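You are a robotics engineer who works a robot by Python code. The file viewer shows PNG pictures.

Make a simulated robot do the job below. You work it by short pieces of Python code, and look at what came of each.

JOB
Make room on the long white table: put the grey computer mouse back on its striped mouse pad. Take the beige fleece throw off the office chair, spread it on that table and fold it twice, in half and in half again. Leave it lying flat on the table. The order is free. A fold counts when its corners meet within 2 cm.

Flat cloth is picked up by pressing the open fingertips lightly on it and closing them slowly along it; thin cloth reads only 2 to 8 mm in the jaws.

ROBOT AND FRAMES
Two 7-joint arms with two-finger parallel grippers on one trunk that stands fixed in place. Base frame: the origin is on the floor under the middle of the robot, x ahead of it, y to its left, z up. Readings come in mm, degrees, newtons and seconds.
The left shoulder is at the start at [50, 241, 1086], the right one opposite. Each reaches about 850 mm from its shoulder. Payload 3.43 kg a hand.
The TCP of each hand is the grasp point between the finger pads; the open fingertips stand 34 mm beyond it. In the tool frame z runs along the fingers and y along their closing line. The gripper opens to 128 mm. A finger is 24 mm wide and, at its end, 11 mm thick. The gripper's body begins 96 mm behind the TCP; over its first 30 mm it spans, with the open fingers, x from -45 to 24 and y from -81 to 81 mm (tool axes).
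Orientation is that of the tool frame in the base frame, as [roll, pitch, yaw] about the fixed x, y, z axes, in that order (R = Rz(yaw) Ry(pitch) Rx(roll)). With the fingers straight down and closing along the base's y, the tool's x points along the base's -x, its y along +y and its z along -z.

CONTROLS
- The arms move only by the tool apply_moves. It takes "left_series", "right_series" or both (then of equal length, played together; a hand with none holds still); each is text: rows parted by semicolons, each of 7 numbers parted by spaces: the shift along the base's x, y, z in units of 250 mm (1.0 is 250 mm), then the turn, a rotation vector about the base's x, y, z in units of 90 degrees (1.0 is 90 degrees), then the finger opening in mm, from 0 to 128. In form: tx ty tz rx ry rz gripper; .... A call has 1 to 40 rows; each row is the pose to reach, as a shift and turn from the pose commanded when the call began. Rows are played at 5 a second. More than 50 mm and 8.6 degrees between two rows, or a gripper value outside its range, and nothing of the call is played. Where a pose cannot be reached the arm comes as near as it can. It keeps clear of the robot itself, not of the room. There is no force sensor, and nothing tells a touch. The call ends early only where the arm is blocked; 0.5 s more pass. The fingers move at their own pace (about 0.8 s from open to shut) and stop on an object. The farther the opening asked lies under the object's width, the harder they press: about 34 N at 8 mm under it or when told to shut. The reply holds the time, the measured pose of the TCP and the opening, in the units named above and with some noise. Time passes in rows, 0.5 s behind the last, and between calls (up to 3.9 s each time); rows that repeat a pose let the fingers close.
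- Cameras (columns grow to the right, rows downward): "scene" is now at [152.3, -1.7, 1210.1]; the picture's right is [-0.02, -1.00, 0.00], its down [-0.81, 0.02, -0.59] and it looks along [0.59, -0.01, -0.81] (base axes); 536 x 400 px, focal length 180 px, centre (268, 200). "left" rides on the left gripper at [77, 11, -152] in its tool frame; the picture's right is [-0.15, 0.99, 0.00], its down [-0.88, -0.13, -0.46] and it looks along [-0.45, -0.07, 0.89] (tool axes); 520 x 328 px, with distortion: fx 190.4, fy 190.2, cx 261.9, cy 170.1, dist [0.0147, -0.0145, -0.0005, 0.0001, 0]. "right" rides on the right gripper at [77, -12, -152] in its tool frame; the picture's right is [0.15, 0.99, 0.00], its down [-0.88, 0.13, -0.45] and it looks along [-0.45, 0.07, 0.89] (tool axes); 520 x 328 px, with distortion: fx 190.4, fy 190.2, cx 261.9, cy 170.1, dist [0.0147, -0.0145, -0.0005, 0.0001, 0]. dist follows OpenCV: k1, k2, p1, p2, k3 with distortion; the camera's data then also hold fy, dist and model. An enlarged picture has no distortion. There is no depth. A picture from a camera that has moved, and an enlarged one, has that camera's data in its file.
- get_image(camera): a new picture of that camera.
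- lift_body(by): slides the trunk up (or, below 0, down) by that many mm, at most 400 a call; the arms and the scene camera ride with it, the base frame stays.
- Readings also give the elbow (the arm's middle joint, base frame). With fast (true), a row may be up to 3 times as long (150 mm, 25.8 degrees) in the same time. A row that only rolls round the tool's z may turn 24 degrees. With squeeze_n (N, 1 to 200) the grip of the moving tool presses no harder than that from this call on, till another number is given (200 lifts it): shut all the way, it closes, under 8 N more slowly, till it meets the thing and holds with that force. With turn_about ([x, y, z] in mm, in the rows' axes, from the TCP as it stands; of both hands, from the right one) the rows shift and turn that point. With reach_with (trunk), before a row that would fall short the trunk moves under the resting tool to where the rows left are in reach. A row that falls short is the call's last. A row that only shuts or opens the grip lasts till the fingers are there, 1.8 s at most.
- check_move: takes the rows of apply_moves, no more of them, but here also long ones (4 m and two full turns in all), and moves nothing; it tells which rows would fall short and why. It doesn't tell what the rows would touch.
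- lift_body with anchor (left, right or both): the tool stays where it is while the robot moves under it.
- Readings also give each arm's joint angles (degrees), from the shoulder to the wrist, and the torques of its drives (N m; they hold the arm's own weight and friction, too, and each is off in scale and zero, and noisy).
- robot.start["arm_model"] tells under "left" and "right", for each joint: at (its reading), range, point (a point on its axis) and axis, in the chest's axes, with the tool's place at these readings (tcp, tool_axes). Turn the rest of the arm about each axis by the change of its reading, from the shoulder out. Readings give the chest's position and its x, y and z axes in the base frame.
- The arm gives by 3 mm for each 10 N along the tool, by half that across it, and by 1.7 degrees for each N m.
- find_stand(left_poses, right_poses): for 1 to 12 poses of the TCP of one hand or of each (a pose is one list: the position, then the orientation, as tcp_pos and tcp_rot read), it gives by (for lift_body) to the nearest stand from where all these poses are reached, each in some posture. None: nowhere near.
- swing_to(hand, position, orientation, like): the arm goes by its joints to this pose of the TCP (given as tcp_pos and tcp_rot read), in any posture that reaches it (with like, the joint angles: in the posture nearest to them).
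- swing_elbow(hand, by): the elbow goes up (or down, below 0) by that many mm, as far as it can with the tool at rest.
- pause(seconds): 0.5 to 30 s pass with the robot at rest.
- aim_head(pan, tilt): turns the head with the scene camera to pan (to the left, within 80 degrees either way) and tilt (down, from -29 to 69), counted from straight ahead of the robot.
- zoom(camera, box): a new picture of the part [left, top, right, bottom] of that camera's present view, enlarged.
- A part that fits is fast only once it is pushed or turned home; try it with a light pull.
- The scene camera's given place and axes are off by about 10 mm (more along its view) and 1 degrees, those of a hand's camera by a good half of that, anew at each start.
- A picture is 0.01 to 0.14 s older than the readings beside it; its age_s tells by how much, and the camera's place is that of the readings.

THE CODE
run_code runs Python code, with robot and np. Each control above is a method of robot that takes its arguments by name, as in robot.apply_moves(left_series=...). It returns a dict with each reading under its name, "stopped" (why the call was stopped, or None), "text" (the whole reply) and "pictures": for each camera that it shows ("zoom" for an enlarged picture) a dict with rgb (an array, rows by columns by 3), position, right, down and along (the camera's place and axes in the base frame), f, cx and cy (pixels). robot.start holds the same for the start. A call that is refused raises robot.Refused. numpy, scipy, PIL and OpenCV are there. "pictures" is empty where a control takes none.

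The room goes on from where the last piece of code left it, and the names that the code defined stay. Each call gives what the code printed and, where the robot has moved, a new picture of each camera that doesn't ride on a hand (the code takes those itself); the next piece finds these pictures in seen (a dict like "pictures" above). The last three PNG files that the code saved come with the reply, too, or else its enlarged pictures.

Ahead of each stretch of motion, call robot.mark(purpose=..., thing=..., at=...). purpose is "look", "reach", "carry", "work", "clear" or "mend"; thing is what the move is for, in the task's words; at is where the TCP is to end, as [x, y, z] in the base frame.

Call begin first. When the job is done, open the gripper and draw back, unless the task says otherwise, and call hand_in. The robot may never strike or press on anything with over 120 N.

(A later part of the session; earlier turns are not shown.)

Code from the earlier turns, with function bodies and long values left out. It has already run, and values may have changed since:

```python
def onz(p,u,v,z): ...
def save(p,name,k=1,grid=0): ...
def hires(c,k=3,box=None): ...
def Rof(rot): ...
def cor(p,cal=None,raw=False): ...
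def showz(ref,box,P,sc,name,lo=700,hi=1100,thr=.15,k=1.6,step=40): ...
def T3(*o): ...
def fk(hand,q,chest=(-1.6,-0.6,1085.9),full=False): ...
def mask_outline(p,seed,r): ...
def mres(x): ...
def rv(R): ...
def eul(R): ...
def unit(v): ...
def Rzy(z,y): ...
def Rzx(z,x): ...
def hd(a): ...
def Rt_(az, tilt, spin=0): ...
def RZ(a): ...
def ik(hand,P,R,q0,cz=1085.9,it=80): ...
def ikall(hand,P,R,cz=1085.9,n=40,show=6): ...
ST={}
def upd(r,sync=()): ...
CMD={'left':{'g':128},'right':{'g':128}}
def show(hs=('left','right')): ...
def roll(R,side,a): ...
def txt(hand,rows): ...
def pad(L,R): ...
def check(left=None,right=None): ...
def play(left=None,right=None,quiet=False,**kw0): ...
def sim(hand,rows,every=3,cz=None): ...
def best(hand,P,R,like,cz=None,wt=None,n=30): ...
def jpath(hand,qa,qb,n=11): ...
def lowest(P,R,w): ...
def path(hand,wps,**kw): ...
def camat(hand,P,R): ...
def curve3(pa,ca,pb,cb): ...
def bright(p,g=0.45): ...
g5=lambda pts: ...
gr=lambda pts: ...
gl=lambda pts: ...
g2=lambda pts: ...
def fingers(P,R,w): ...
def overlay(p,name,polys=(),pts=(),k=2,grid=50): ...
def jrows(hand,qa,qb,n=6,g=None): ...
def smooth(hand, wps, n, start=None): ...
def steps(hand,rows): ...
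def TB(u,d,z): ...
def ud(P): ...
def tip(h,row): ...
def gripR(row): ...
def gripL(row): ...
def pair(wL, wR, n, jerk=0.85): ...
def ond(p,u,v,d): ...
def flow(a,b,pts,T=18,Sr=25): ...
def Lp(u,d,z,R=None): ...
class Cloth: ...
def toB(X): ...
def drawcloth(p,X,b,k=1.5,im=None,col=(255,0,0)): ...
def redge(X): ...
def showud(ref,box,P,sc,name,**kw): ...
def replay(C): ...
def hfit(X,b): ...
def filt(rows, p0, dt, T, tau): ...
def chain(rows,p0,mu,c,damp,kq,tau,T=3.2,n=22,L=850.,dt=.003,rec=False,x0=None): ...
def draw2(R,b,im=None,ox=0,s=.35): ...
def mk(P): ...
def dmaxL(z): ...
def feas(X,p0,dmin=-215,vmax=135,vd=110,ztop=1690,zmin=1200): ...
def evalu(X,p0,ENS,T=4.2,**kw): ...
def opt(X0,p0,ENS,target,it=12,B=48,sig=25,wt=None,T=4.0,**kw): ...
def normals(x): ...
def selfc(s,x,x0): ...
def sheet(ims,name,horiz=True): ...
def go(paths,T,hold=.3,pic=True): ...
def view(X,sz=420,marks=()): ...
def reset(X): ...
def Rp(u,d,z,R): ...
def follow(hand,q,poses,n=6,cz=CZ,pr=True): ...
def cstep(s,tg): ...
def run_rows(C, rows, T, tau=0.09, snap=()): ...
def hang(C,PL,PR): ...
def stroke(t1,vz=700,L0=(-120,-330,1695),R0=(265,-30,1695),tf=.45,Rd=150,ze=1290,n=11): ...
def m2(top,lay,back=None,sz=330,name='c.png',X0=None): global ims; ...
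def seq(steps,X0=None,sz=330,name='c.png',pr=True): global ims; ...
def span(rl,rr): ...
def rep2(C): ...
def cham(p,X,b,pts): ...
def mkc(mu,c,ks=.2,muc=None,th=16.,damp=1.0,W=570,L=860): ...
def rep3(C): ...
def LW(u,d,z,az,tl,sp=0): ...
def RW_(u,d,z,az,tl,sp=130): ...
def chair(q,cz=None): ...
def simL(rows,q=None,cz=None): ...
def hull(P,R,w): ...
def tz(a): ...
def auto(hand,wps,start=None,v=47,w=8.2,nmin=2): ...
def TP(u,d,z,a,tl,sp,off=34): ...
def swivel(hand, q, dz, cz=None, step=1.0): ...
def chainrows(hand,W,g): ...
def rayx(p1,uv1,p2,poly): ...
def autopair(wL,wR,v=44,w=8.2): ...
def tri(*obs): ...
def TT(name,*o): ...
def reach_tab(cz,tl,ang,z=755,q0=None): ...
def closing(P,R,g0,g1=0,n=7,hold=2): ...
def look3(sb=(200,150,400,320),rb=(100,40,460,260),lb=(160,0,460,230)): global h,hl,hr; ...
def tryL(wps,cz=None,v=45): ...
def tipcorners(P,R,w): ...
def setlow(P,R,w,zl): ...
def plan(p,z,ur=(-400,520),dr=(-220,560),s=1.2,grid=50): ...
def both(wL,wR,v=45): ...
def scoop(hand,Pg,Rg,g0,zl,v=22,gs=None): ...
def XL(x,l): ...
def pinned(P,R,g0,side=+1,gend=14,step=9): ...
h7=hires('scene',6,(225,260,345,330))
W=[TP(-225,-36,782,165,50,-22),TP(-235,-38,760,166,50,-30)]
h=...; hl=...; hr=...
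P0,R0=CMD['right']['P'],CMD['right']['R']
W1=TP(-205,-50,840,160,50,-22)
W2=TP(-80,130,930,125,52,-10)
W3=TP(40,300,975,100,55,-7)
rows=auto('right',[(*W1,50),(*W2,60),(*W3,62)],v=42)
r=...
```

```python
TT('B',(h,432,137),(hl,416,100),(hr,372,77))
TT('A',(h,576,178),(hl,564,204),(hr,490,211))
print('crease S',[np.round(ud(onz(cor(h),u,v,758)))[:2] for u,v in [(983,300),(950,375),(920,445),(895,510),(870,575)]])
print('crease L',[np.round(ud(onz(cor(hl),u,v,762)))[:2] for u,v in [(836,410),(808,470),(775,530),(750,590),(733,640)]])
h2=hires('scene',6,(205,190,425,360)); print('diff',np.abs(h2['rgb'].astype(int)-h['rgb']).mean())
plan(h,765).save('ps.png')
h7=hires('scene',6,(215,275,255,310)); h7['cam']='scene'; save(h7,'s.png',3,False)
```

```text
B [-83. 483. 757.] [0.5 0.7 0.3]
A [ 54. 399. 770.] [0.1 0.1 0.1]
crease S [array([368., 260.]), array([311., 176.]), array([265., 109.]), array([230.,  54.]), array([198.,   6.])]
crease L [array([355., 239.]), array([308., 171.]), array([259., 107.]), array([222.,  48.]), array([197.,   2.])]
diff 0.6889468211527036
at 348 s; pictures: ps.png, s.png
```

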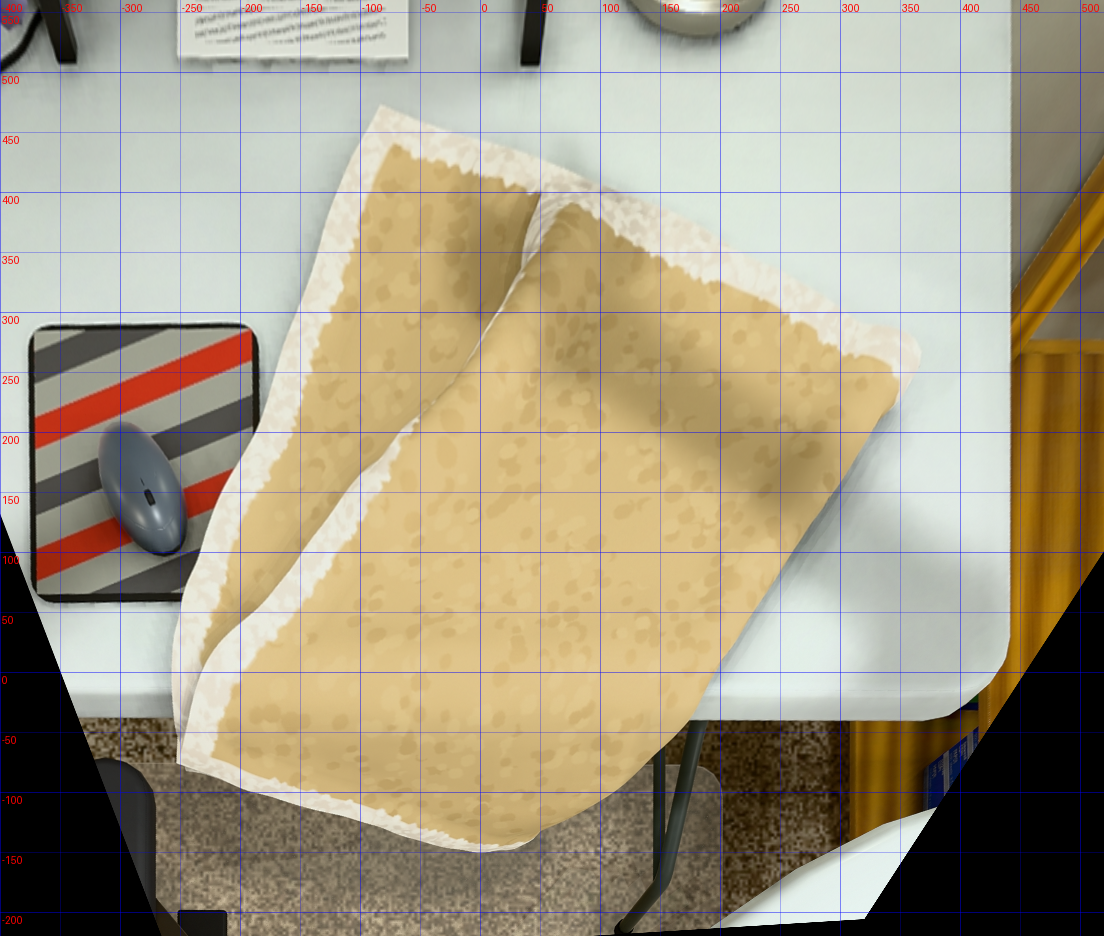

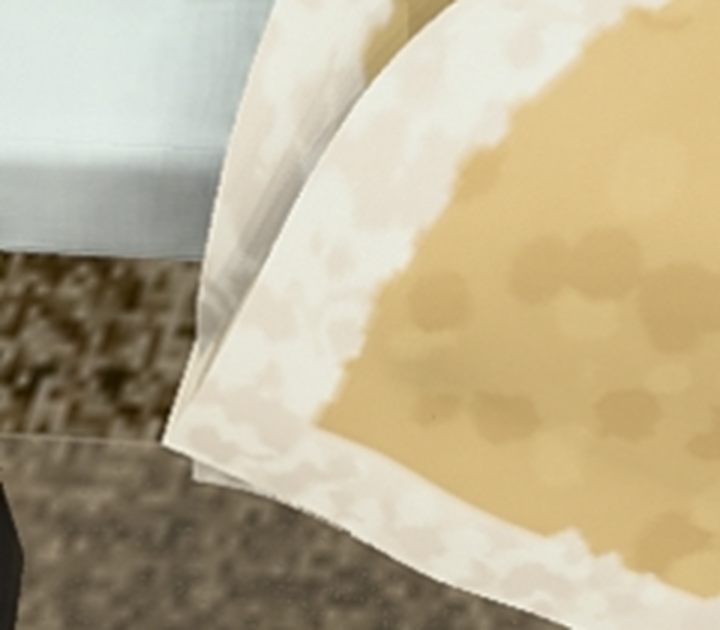

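```python
Pg,Rg=TP(284,180,770,60,48,20); Pg=setlow(Pg,Rg,74,744)
print(np.round([ud(x) for x in tipcorners(Pg,Rg,74)]).tolist())
Ph=Pg+[0,0,70]-15*Rg[:,2]
rows=auto('right',[(*TP(200,215,900,75,52,10),74),(Ph,Rg,74),(Pg,Rg,74)],v=38)
for i,g in enumerate((62,50,38,26,14,0)):
    rows.append((setlow(Pg,Rg,max(g,24),744+min(8,2*(i+1))),Rg,float(g)))
rows.append(rows[-1])
r=check(right=rows); print(r['text'][:200]); sim('right',rows,every=5,cz=ST['cz'])
if 'every row' in r['text']:
    robot.mark(purpose='reach',thing='beige fleece throw',at=[float(x) for x in Pg])
    r=play(right=rows)
    hr=hires('right',4,(130,60,400,250)); hr['cam']='right'; save(hr,'r.png',1,False)
```

```text
[[251.0, 200.0, 766.0], [243.0, 208.0, 768.0], [303.0, 151.0, 747.0], [310.0, 143.0, 744.0], [265.0, 209.0, 782.0], [258.0, 217.0, 785.0], [317.0, 160.0, 764.0], [325.0, 152.0, 761.0]]
check 26 : every row is in reach
every row is in reach
0 [ 571. -637.  994.] [  58.   80.  -66.   88.   36.  -48. -122.] 0.0 0.0 [ 115. -543. 1169.]
5 [ 506. -656.  968.] [ 52.  87. -68.  97.  29. -52. -98.] 0.0 0.0 [  81. -550. 1186.]
10 [ 362. -694.  900.] [ 44.  96. -77. 105.  26. -61. -55.] 0.0 0.0 [  41. -552. 1215.]
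15 [ 331. -714.  806.] [ 39.  87. -84.  92.  24. -57. -37.] 0.0 0.0 [  72. -550. 1176.]
20 [ 332. -716.  788.] [ 38.  85. -85.  89.  22. -56. -36.] 0.0 0.0 [  80. -549. 1164.]
25 [ 332. -716.  789.] [ 38.  85. -85.  89.  22. -56. -36.] 0.0 0.0 [  80. -549. 1165.]
right [ 331.7 -715.4  790.1] [-158.4  -44.3 -103.9] w 14.8 q [ 39.  85. -86.  90.  22. -55. -34.] el [  78. -552. 1167.]
chest 1200.0 t 360.4
at 360 s; pictures: scene, r.png
```

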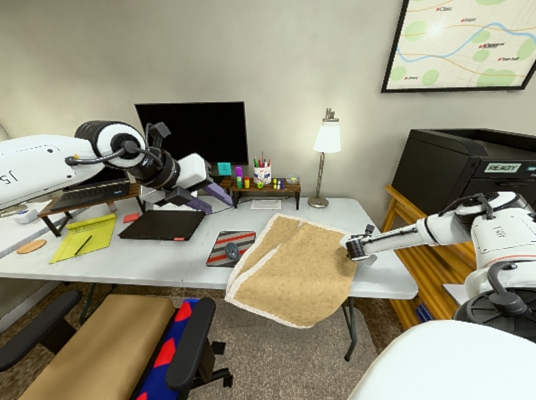

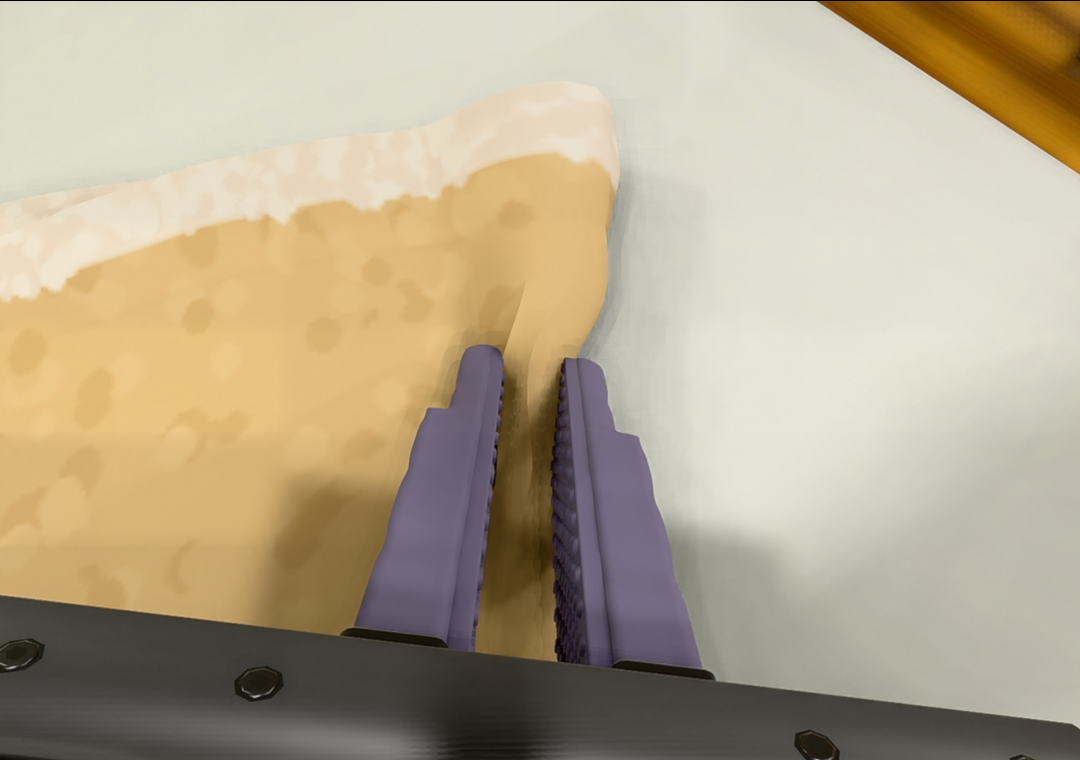

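```python
W=[TP(295,190,774,61,48,20),TP(352,248,774,68,50,20)]
rows=auto('right',[(*w,0) for w in W],v=16)
r=check(right=rows); print(r['text'][:200])
if 'every row' in r['text']:
    robot.mark(purpose='work',thing='beige fleece throw',at=[float(x) for x in TP(400,295,770,74,52,20)[0]])
    r=play(right=rows)
    look3(sb=(205,190,425,360),rb=(60,60,460,280),lb=(160,20,460,280))
    plan(h,765).save('r.png')
```

```text
check 12 : every row is in reach
every row is in reach
right [ 328.4 -811.6  795.4] [-157.1  -45.9  -97.1] w 14.3 q [ 36.  86. -87.  71.  18. -32. -39.] el [  77. -549. 1170.]
chest 1200.0 t 363.0
at 364 s; pictures: scene, s.png, l.png, r.png
```

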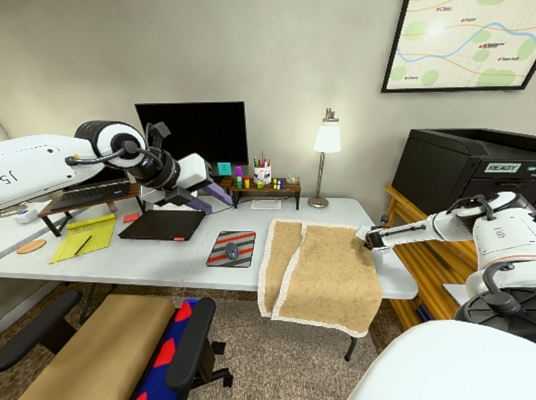

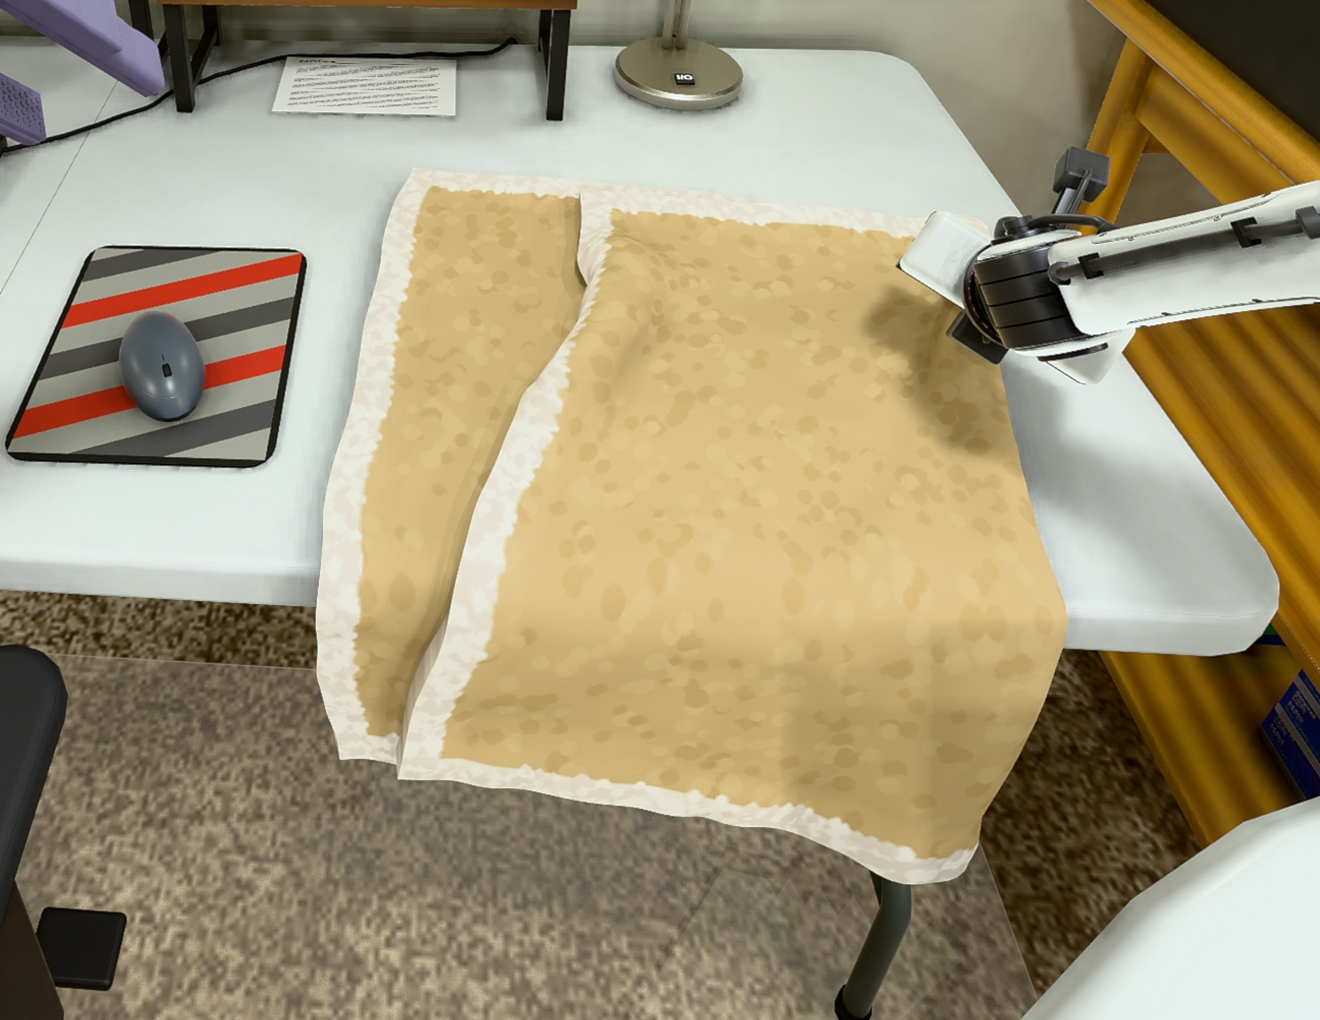

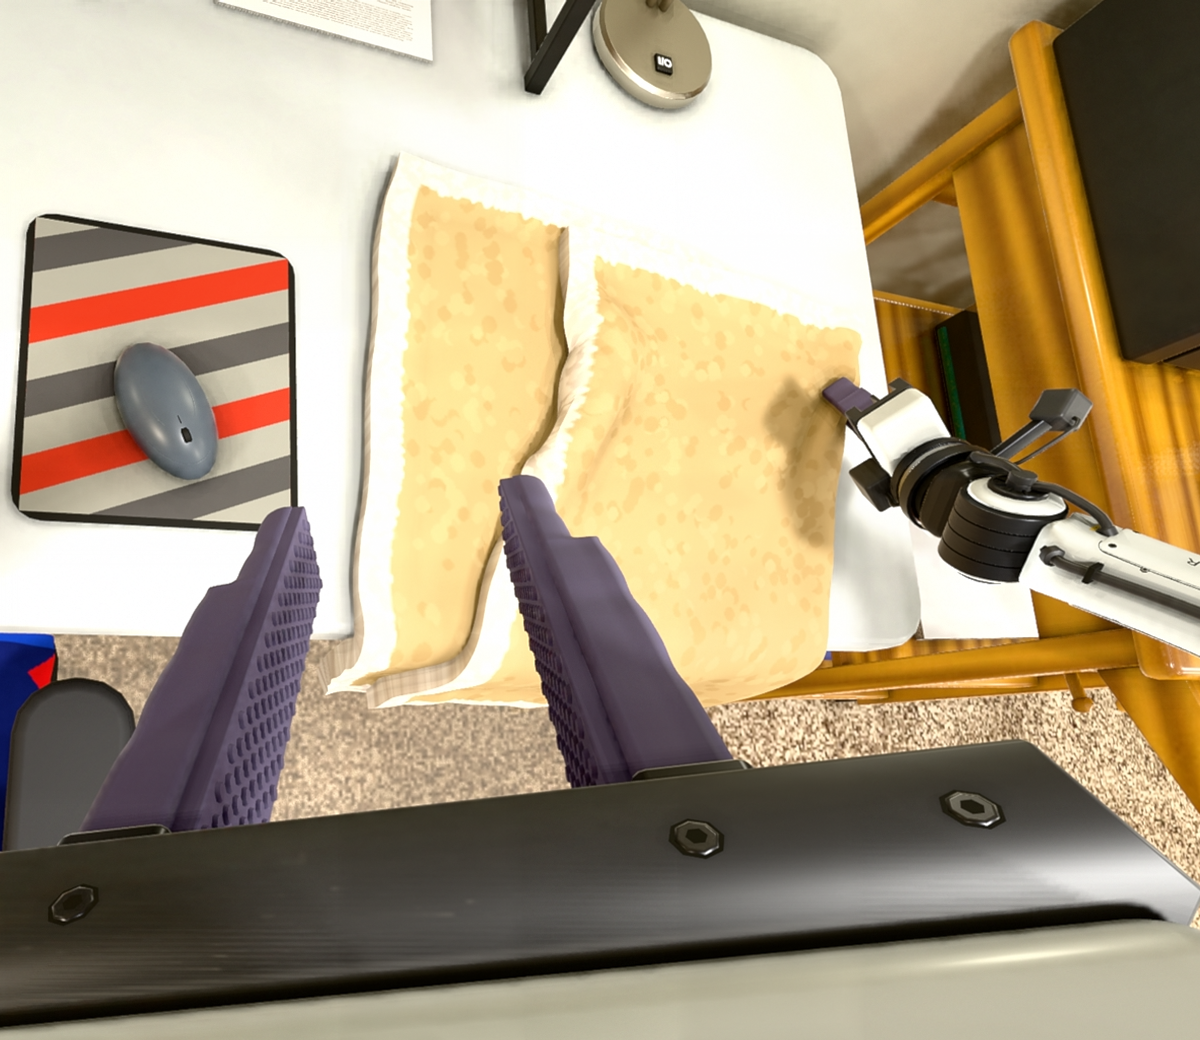

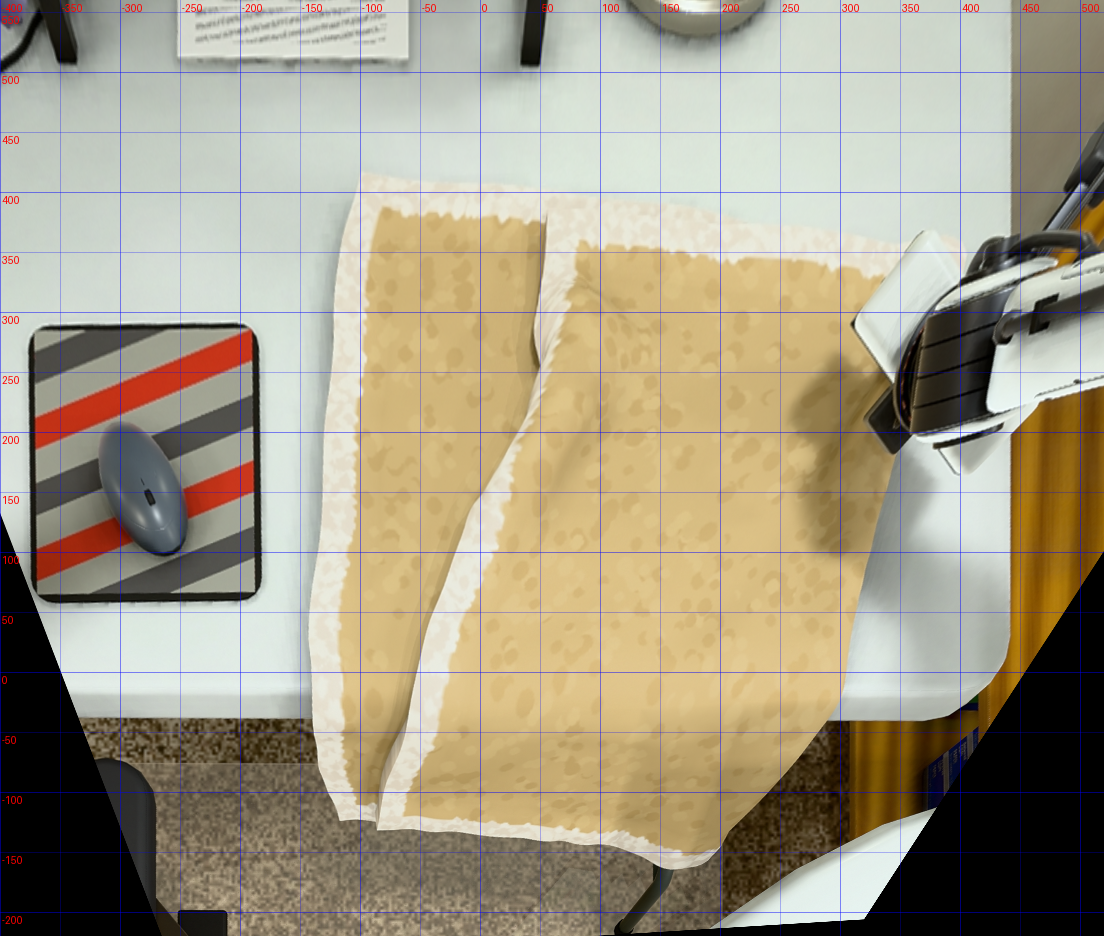

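```python
W=[TP(368,296,770,74,52,20)]
rows=auto('right',[(*w,0) for w in W],v=15)
P0,R0=W[0]
rows+=[(setlow(P0,R0,30,752),R0,30.),(setlow(P0,R0,56,748),R0,56.)]
r=check(right=rows); print(r['text'][:200])
if 'every row' in r['text']:
    r=play(right=rows)
    W1=TP(355,275,850,76,52,15); W2=TP(150,150,900,92,48,0); W3=TP(-10,40,880,100,44,-7)
    rows=auto('right',[(*W1,60),(*W2,62),(*W3,62)],v=42)
    r=check(right=rows); print(r['text'][:200]); sim('right',rows,every=4,cz=ST['cz'])
    if 'every row' in r['text']:
        robot.mark(purpose='reach',thing='beige fleece throw',at=[float(x) for x in W3[0]])
        r=play(right=rows)
        look3(sb=(205,190,425,360),rb=(60,20,460,280),lb=(160,20,460,280))
```

```text
check 8 : every row is in reach
every row is in reach
right [ 347.6 -859.2  788.2] [-156.2  -47.9  -91.6] w 56.0 q [ 35.  79. -86.  51.  14. -17. -41.] el [  97. -543. 1135.]
chest 1200.0 t 366.4
check 23 : every row is in reach
every row is in reach
0 [ 348. -858.  792.] [ 36.  79. -87.  53.  17. -18. -44.] 0.0 0.0 [  95. -543. 1139.]
4 [ 344. -851.  832.] [ 40.  87. -87.  63.  20. -21. -51.] 0.0 0.0 [  72. -550. 1174.]
8 [ 354. -772.  900.] [ 42. 102. -82.  91.  23. -30. -68.] 0.0 0.0 [  20. -549. 1235.]
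12 [ 392. -614.  923.] [ 42. 103. -74. 117.  24. -48. -80.] 0.0 0.0 [  18. -548. 1242.]
16 [ 417. -483.  916.] [ 43.  91. -69. 129.  24. -68. -86.] 0.0 0.0 [  64. -552. 1193.]
20 [ 427. -429.  906.] [ 43.  82. -69. 131.  23. -77. -89.] 0.1 0.0 [  97. -546. 1159.]
22 [ 428. -420.  904.] [ 44.  80. -69. 131.  22. -78. -89.] 0.0 0.0 [ 103. -544. 1153.]
right [ 427.8 -420.8  904.2] [173.8 -43.7 -25.3] w 62.3 q [ 43.  81. -70. 132.  22. -77. -88.] el [  99. -545. 1156.]
chest 1200.1 t 371.5
at 372 s; pictures: scene, r.png, s.png, l.png
```

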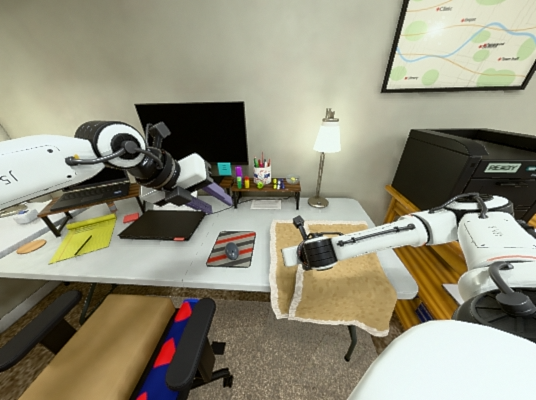

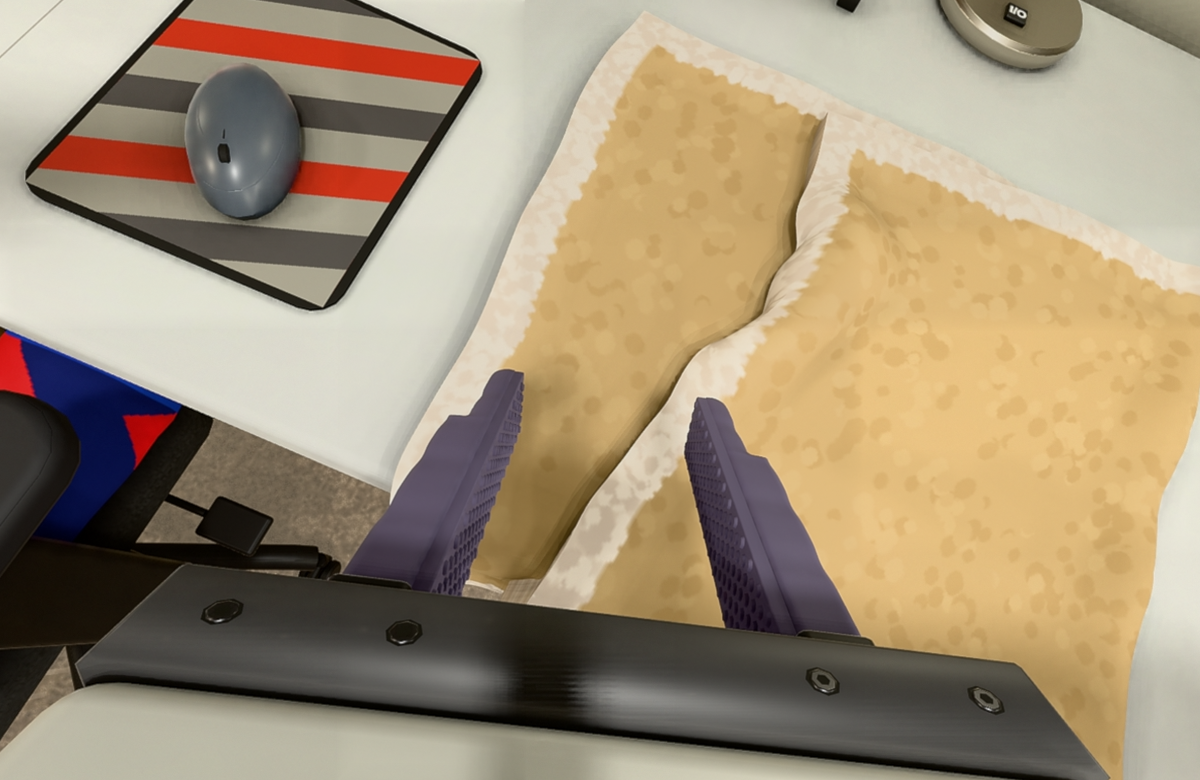

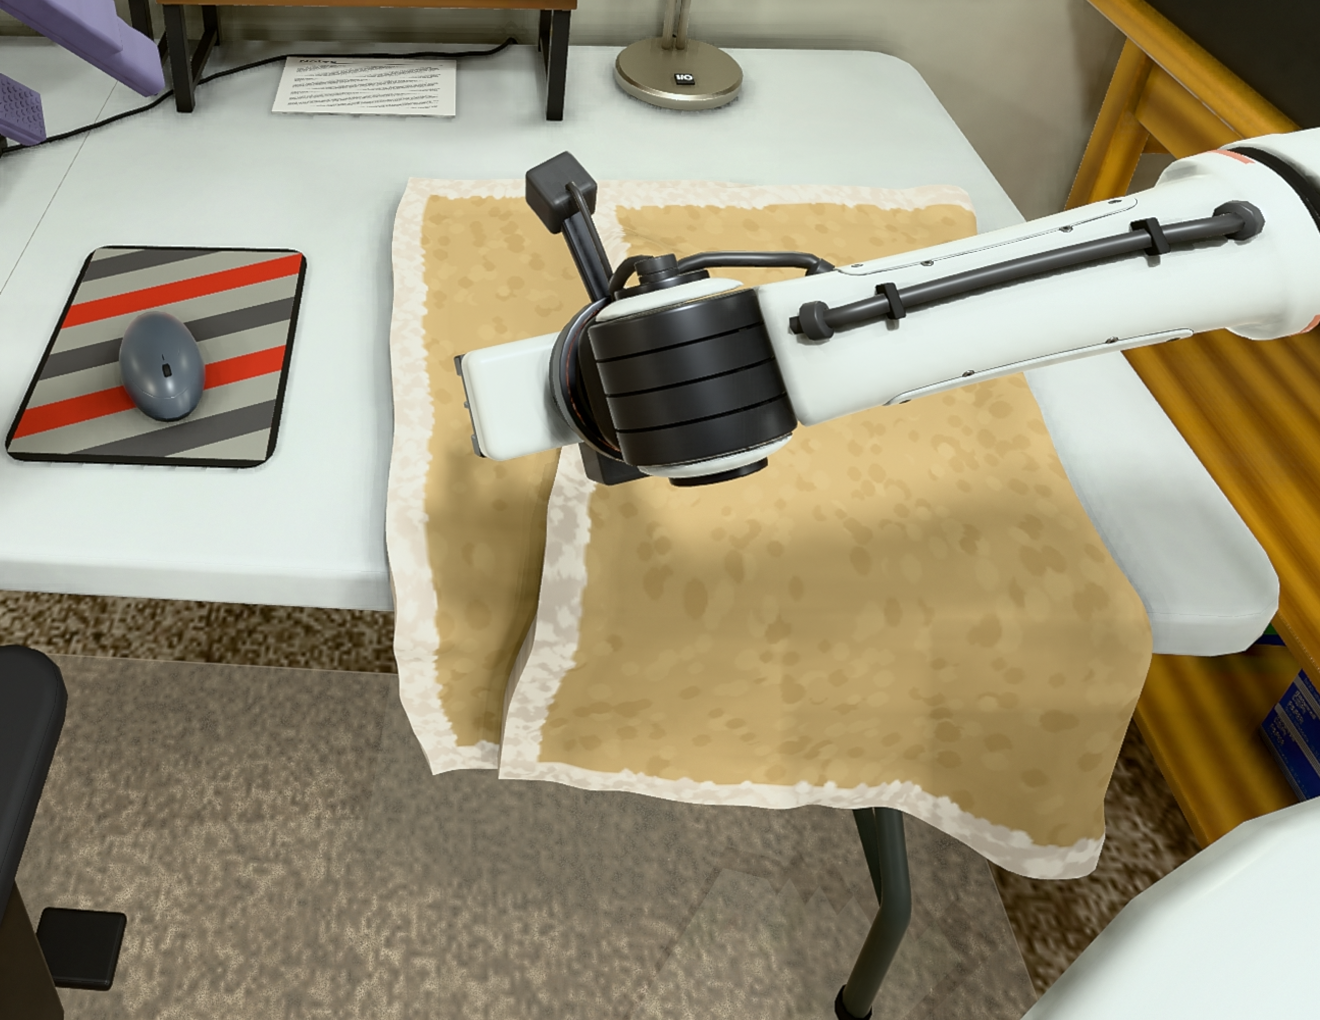

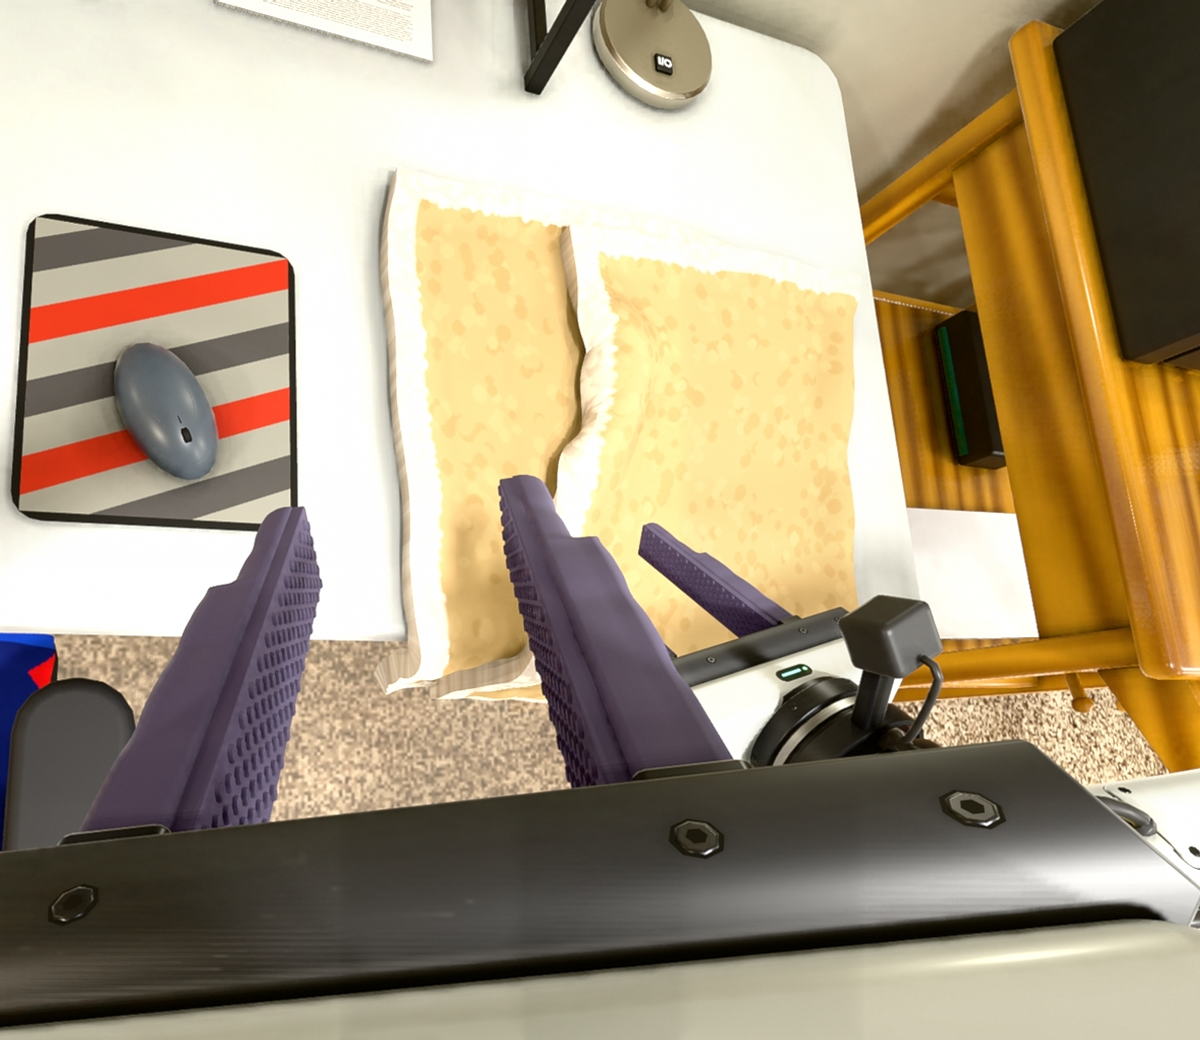

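```python
TT('B',(h,409,178),(hl,397,168),(hr,645,11))
TT('A',(hl,571,225),(hr,827,113))
TT('C',(h,433,774),(hl,387,693))
TT('D',(h,499,778),(hl,438,699))
print('lower edge',[np.round(ud(onz(cor(hr),u,v,758)))[:2] for u,v in [(590,80),(530,200),(470,340),(420,425),(396,475)]])
print('upper edge',[np.round(ud(onz(cor(hr),u,v,774)))[:2] for u,v in [(800,205),(763,312),(695,358),(650,430),(600,492),(560,555)]])
print('upper edge S',[np.round(ud(onz(cor(h),u,v,774)))[:2] for u,v in [(556,470),(546,520),(541,580)]])
plan(h,765).save('ps.png'); plan(hl,765).save('pl.png')
```

```text
B [-102.  410.  757.] [1.5 0.4 1.2]
A [ 58. 378. 770.] [1.2 1.2]
C [-67. -31. 576.] [2.2 2.2]
D [-22. -39. 595.] [3.7 3.7]
lower edge [array([-111.,  321.]), array([-107.,  205.]), array([-98.,  96.]), array([-100.,   36.]), array([-99.,   5.])]
upper edge [array([ 60., 280.]), array([ 60., 188.]), array([ 30., 138.]), array([20., 83.]), array([ 7., 38.]), array([ 0., -2.])]
upper edge S [array([10., 61.]), array([ 0., 22.]), array([ -5., -20.])]
at 372 s; pictures: ps.png, pl.png
```

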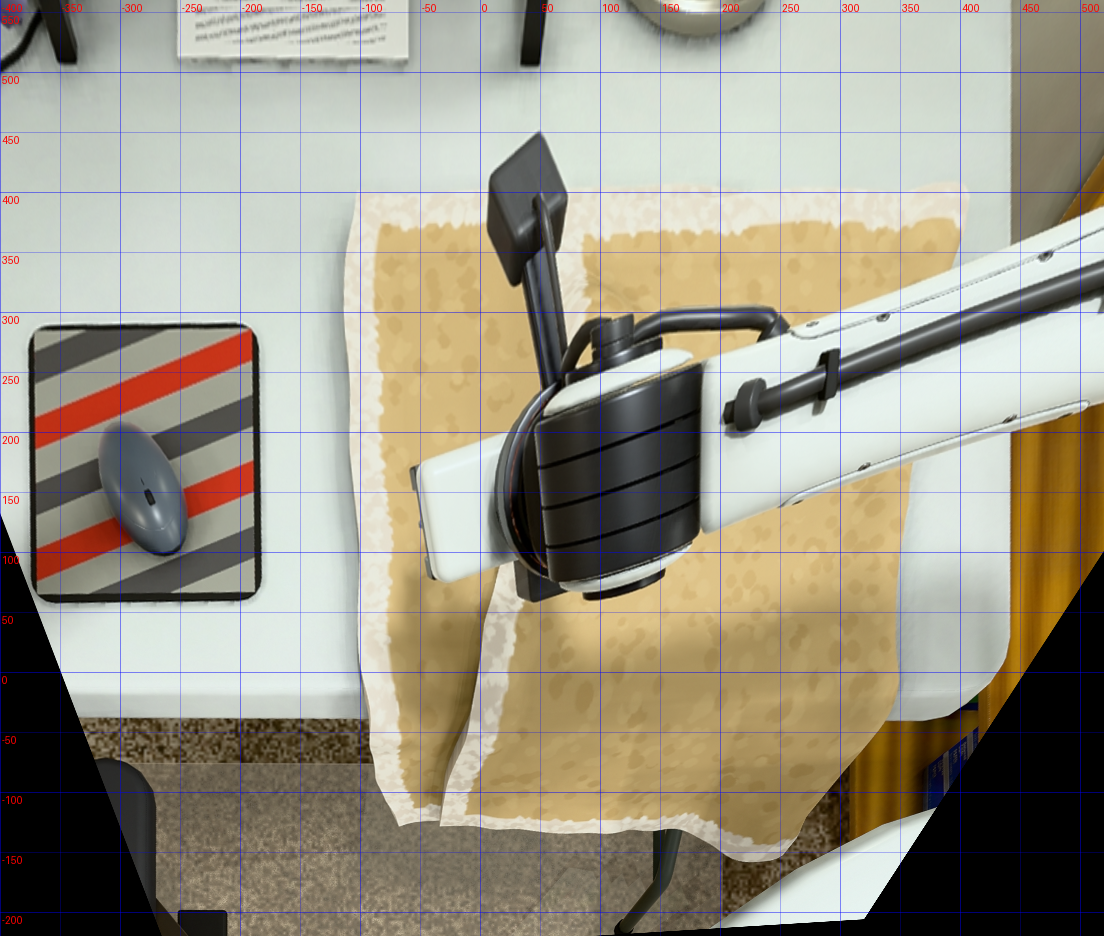

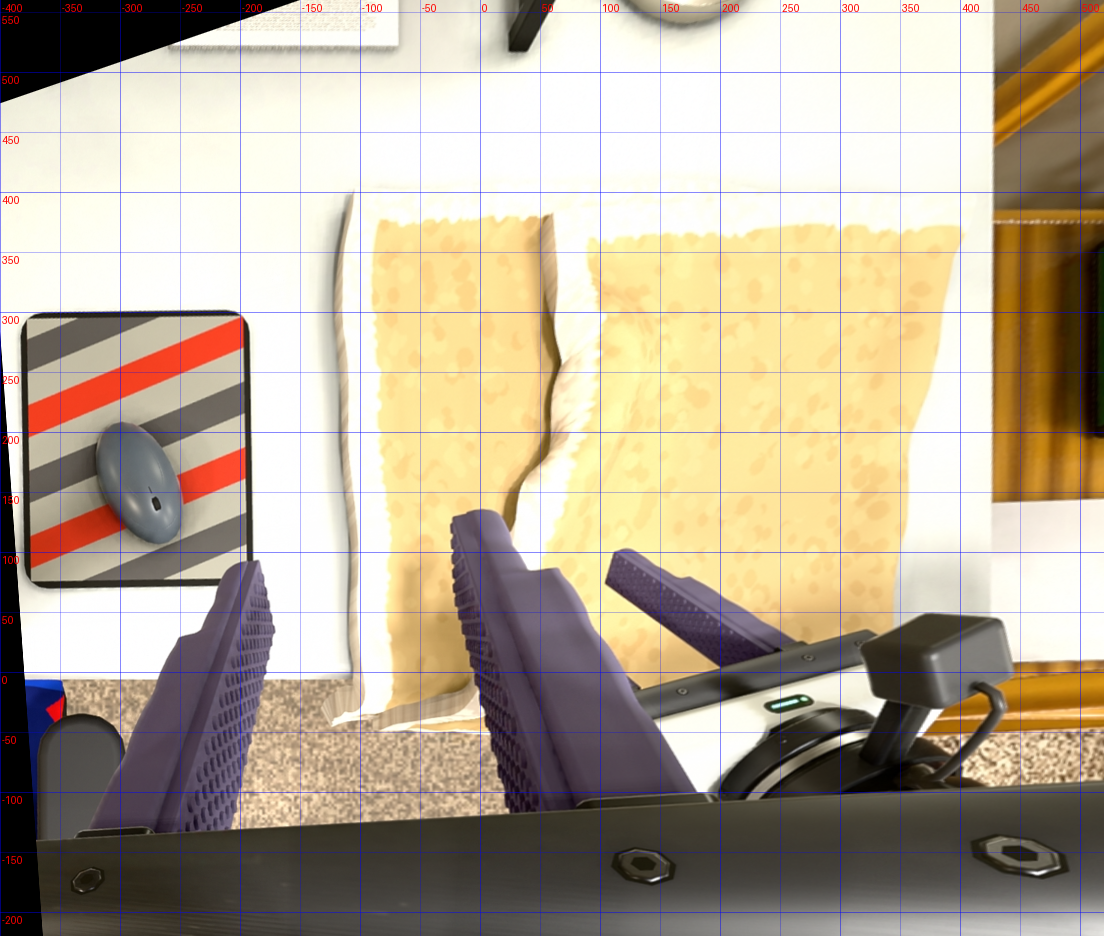

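```python
Pg,Rg=TP(31,56,775,88,42,-7); Pg=setlow(Pg,Rg,62,760)
print(np.round([ud(x) for x in tipcorners(Pg,Rg,62)]).tolist())
Ph=Pg+[0,0,40]-8*Rg[:,2]
rows=auto('right',[(Ph,Rg,62),(Pg,Rg,62)],v=26)+[(Pg,Rg,62.)]+pinned(Pg,Rg,62)
r=check(right=rows); print(r['text'][:200]); sim('right',rows,every=5,cz=ST['cz'])
if 'every row' in r['text']:
    robot.mark(purpose='reach',thing='beige fleece throw',at=[float(x) for x in Pg])
    r=play(right=rows)
    hr=hires('right',4,(130,60,400,250)); hr['cam']='right'; save(hr,'r.png',1,False)
```

```text
[[1.0, 45.0, 761.0], [-10.0, 45.0, 760.0], [63.0, 49.0, 766.0], [74.0, 49.0, 767.0], [-1.0, 63.0, 777.0], [-12.0, 63.0, 776.0], [61.0, 67.0, 782.0], [72.0, 67.0, 783.0]]
check 18 : every row is in reach
every row is in reach
0 [ 427. -422.  902.] [ 43.  80. -70. 131.  22. -78. -89.] 0.1 0.0 [ 102. -544. 1153.]
5 [ 411. -456.  822.] [ 37.  75. -74. 120.  17. -77. -77.] 0.0 0.0 [ 113. -536. 1124.]
10 [ 411. -460.  797.] [ 35.  73. -75. 116.  14. -74. -75.] 0.0 0.0 [ 116. -532. 1114.]
15 [ 398. -475.  799.] [ 34.  76. -76. 117.  13. -72. -74.] 0.0 0.0 [ 104. -539. 1127.]
17 [ 398. -475.  799.] [ 34.  76. -76. 117.  13. -72. -74.] 0.0 0.0 [ 104. -539. 1127.]
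right [ 398.7 -475.7  797.7] [174.1 -41.8 -37.3] w 10.7 q [ 36.  77. -78. 118.  12. -71. -73.] el [ 106. -538. 1130.]
chest 1200.5 t 375.7
at 376 s; pictures: scene, r.png
```

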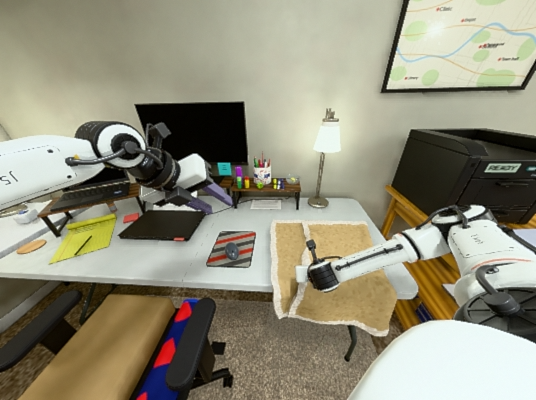

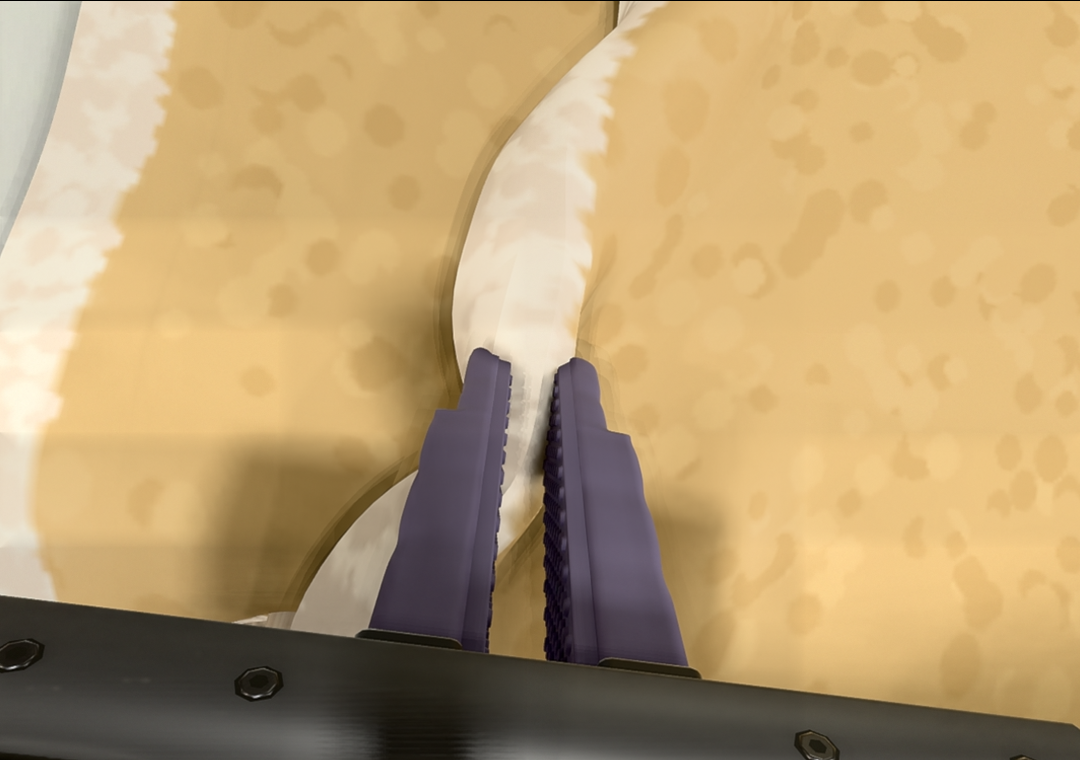

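```python
W=[TP(45,58,815,90,42,-7),TP(-15,58,832,94,42,-7),TP(-52,58,795,96,42,-7)]
rows=auto('right',[(*w,0) for w in W],v=20)
r=check(right=rows); print(r['text'][:200]); sim('right',rows,every=5,cz=ST['cz'])
if 'every row' in r['text']:
    robot.mark(purpose='work',thing='beige fleece throw',at=[float(x) for x in TP(-54,58,772,96,42,-7)[0]])
    r=play(right=rows)
    look3(sb=(205,190,425,360),rb=(60,20,460,280),lb=(160,20,460,280))
```

```text
check 15 : every row is in reach
every row is in reach
0 [ 398. -475.  801.] [ 36.  77. -78. 118.  14. -72. -74.] 0.0 0.0 [ 105. -539. 1130.]
5 [ 410. -465.  845.] [ 40.  80. -75. 123.  19. -74. -80.] 0.0 0.0 [ 100. -543. 1147.]
10 [ 465. -410.  839.] [ 44.  67. -74. 116.  19. -79. -86.] 0.0 0.0 [ 149. -520. 1105.]
14 [ 472. -402.  820.] [ 43.  64. -75. 113.  17. -77. -85.] 0.0 0.0 [ 157. -512. 1093.]
right [ 471.3 -403.8  820.5] [173.9 -41.7 -29.1] w 10.5 q [ 42.  65. -74. 114.  17. -77. -86.] el [ 152. -512. 1095.]
chest 1200.5 t 379.1
at 380 s; pictures: scene, r.png, s.png, l.png
```

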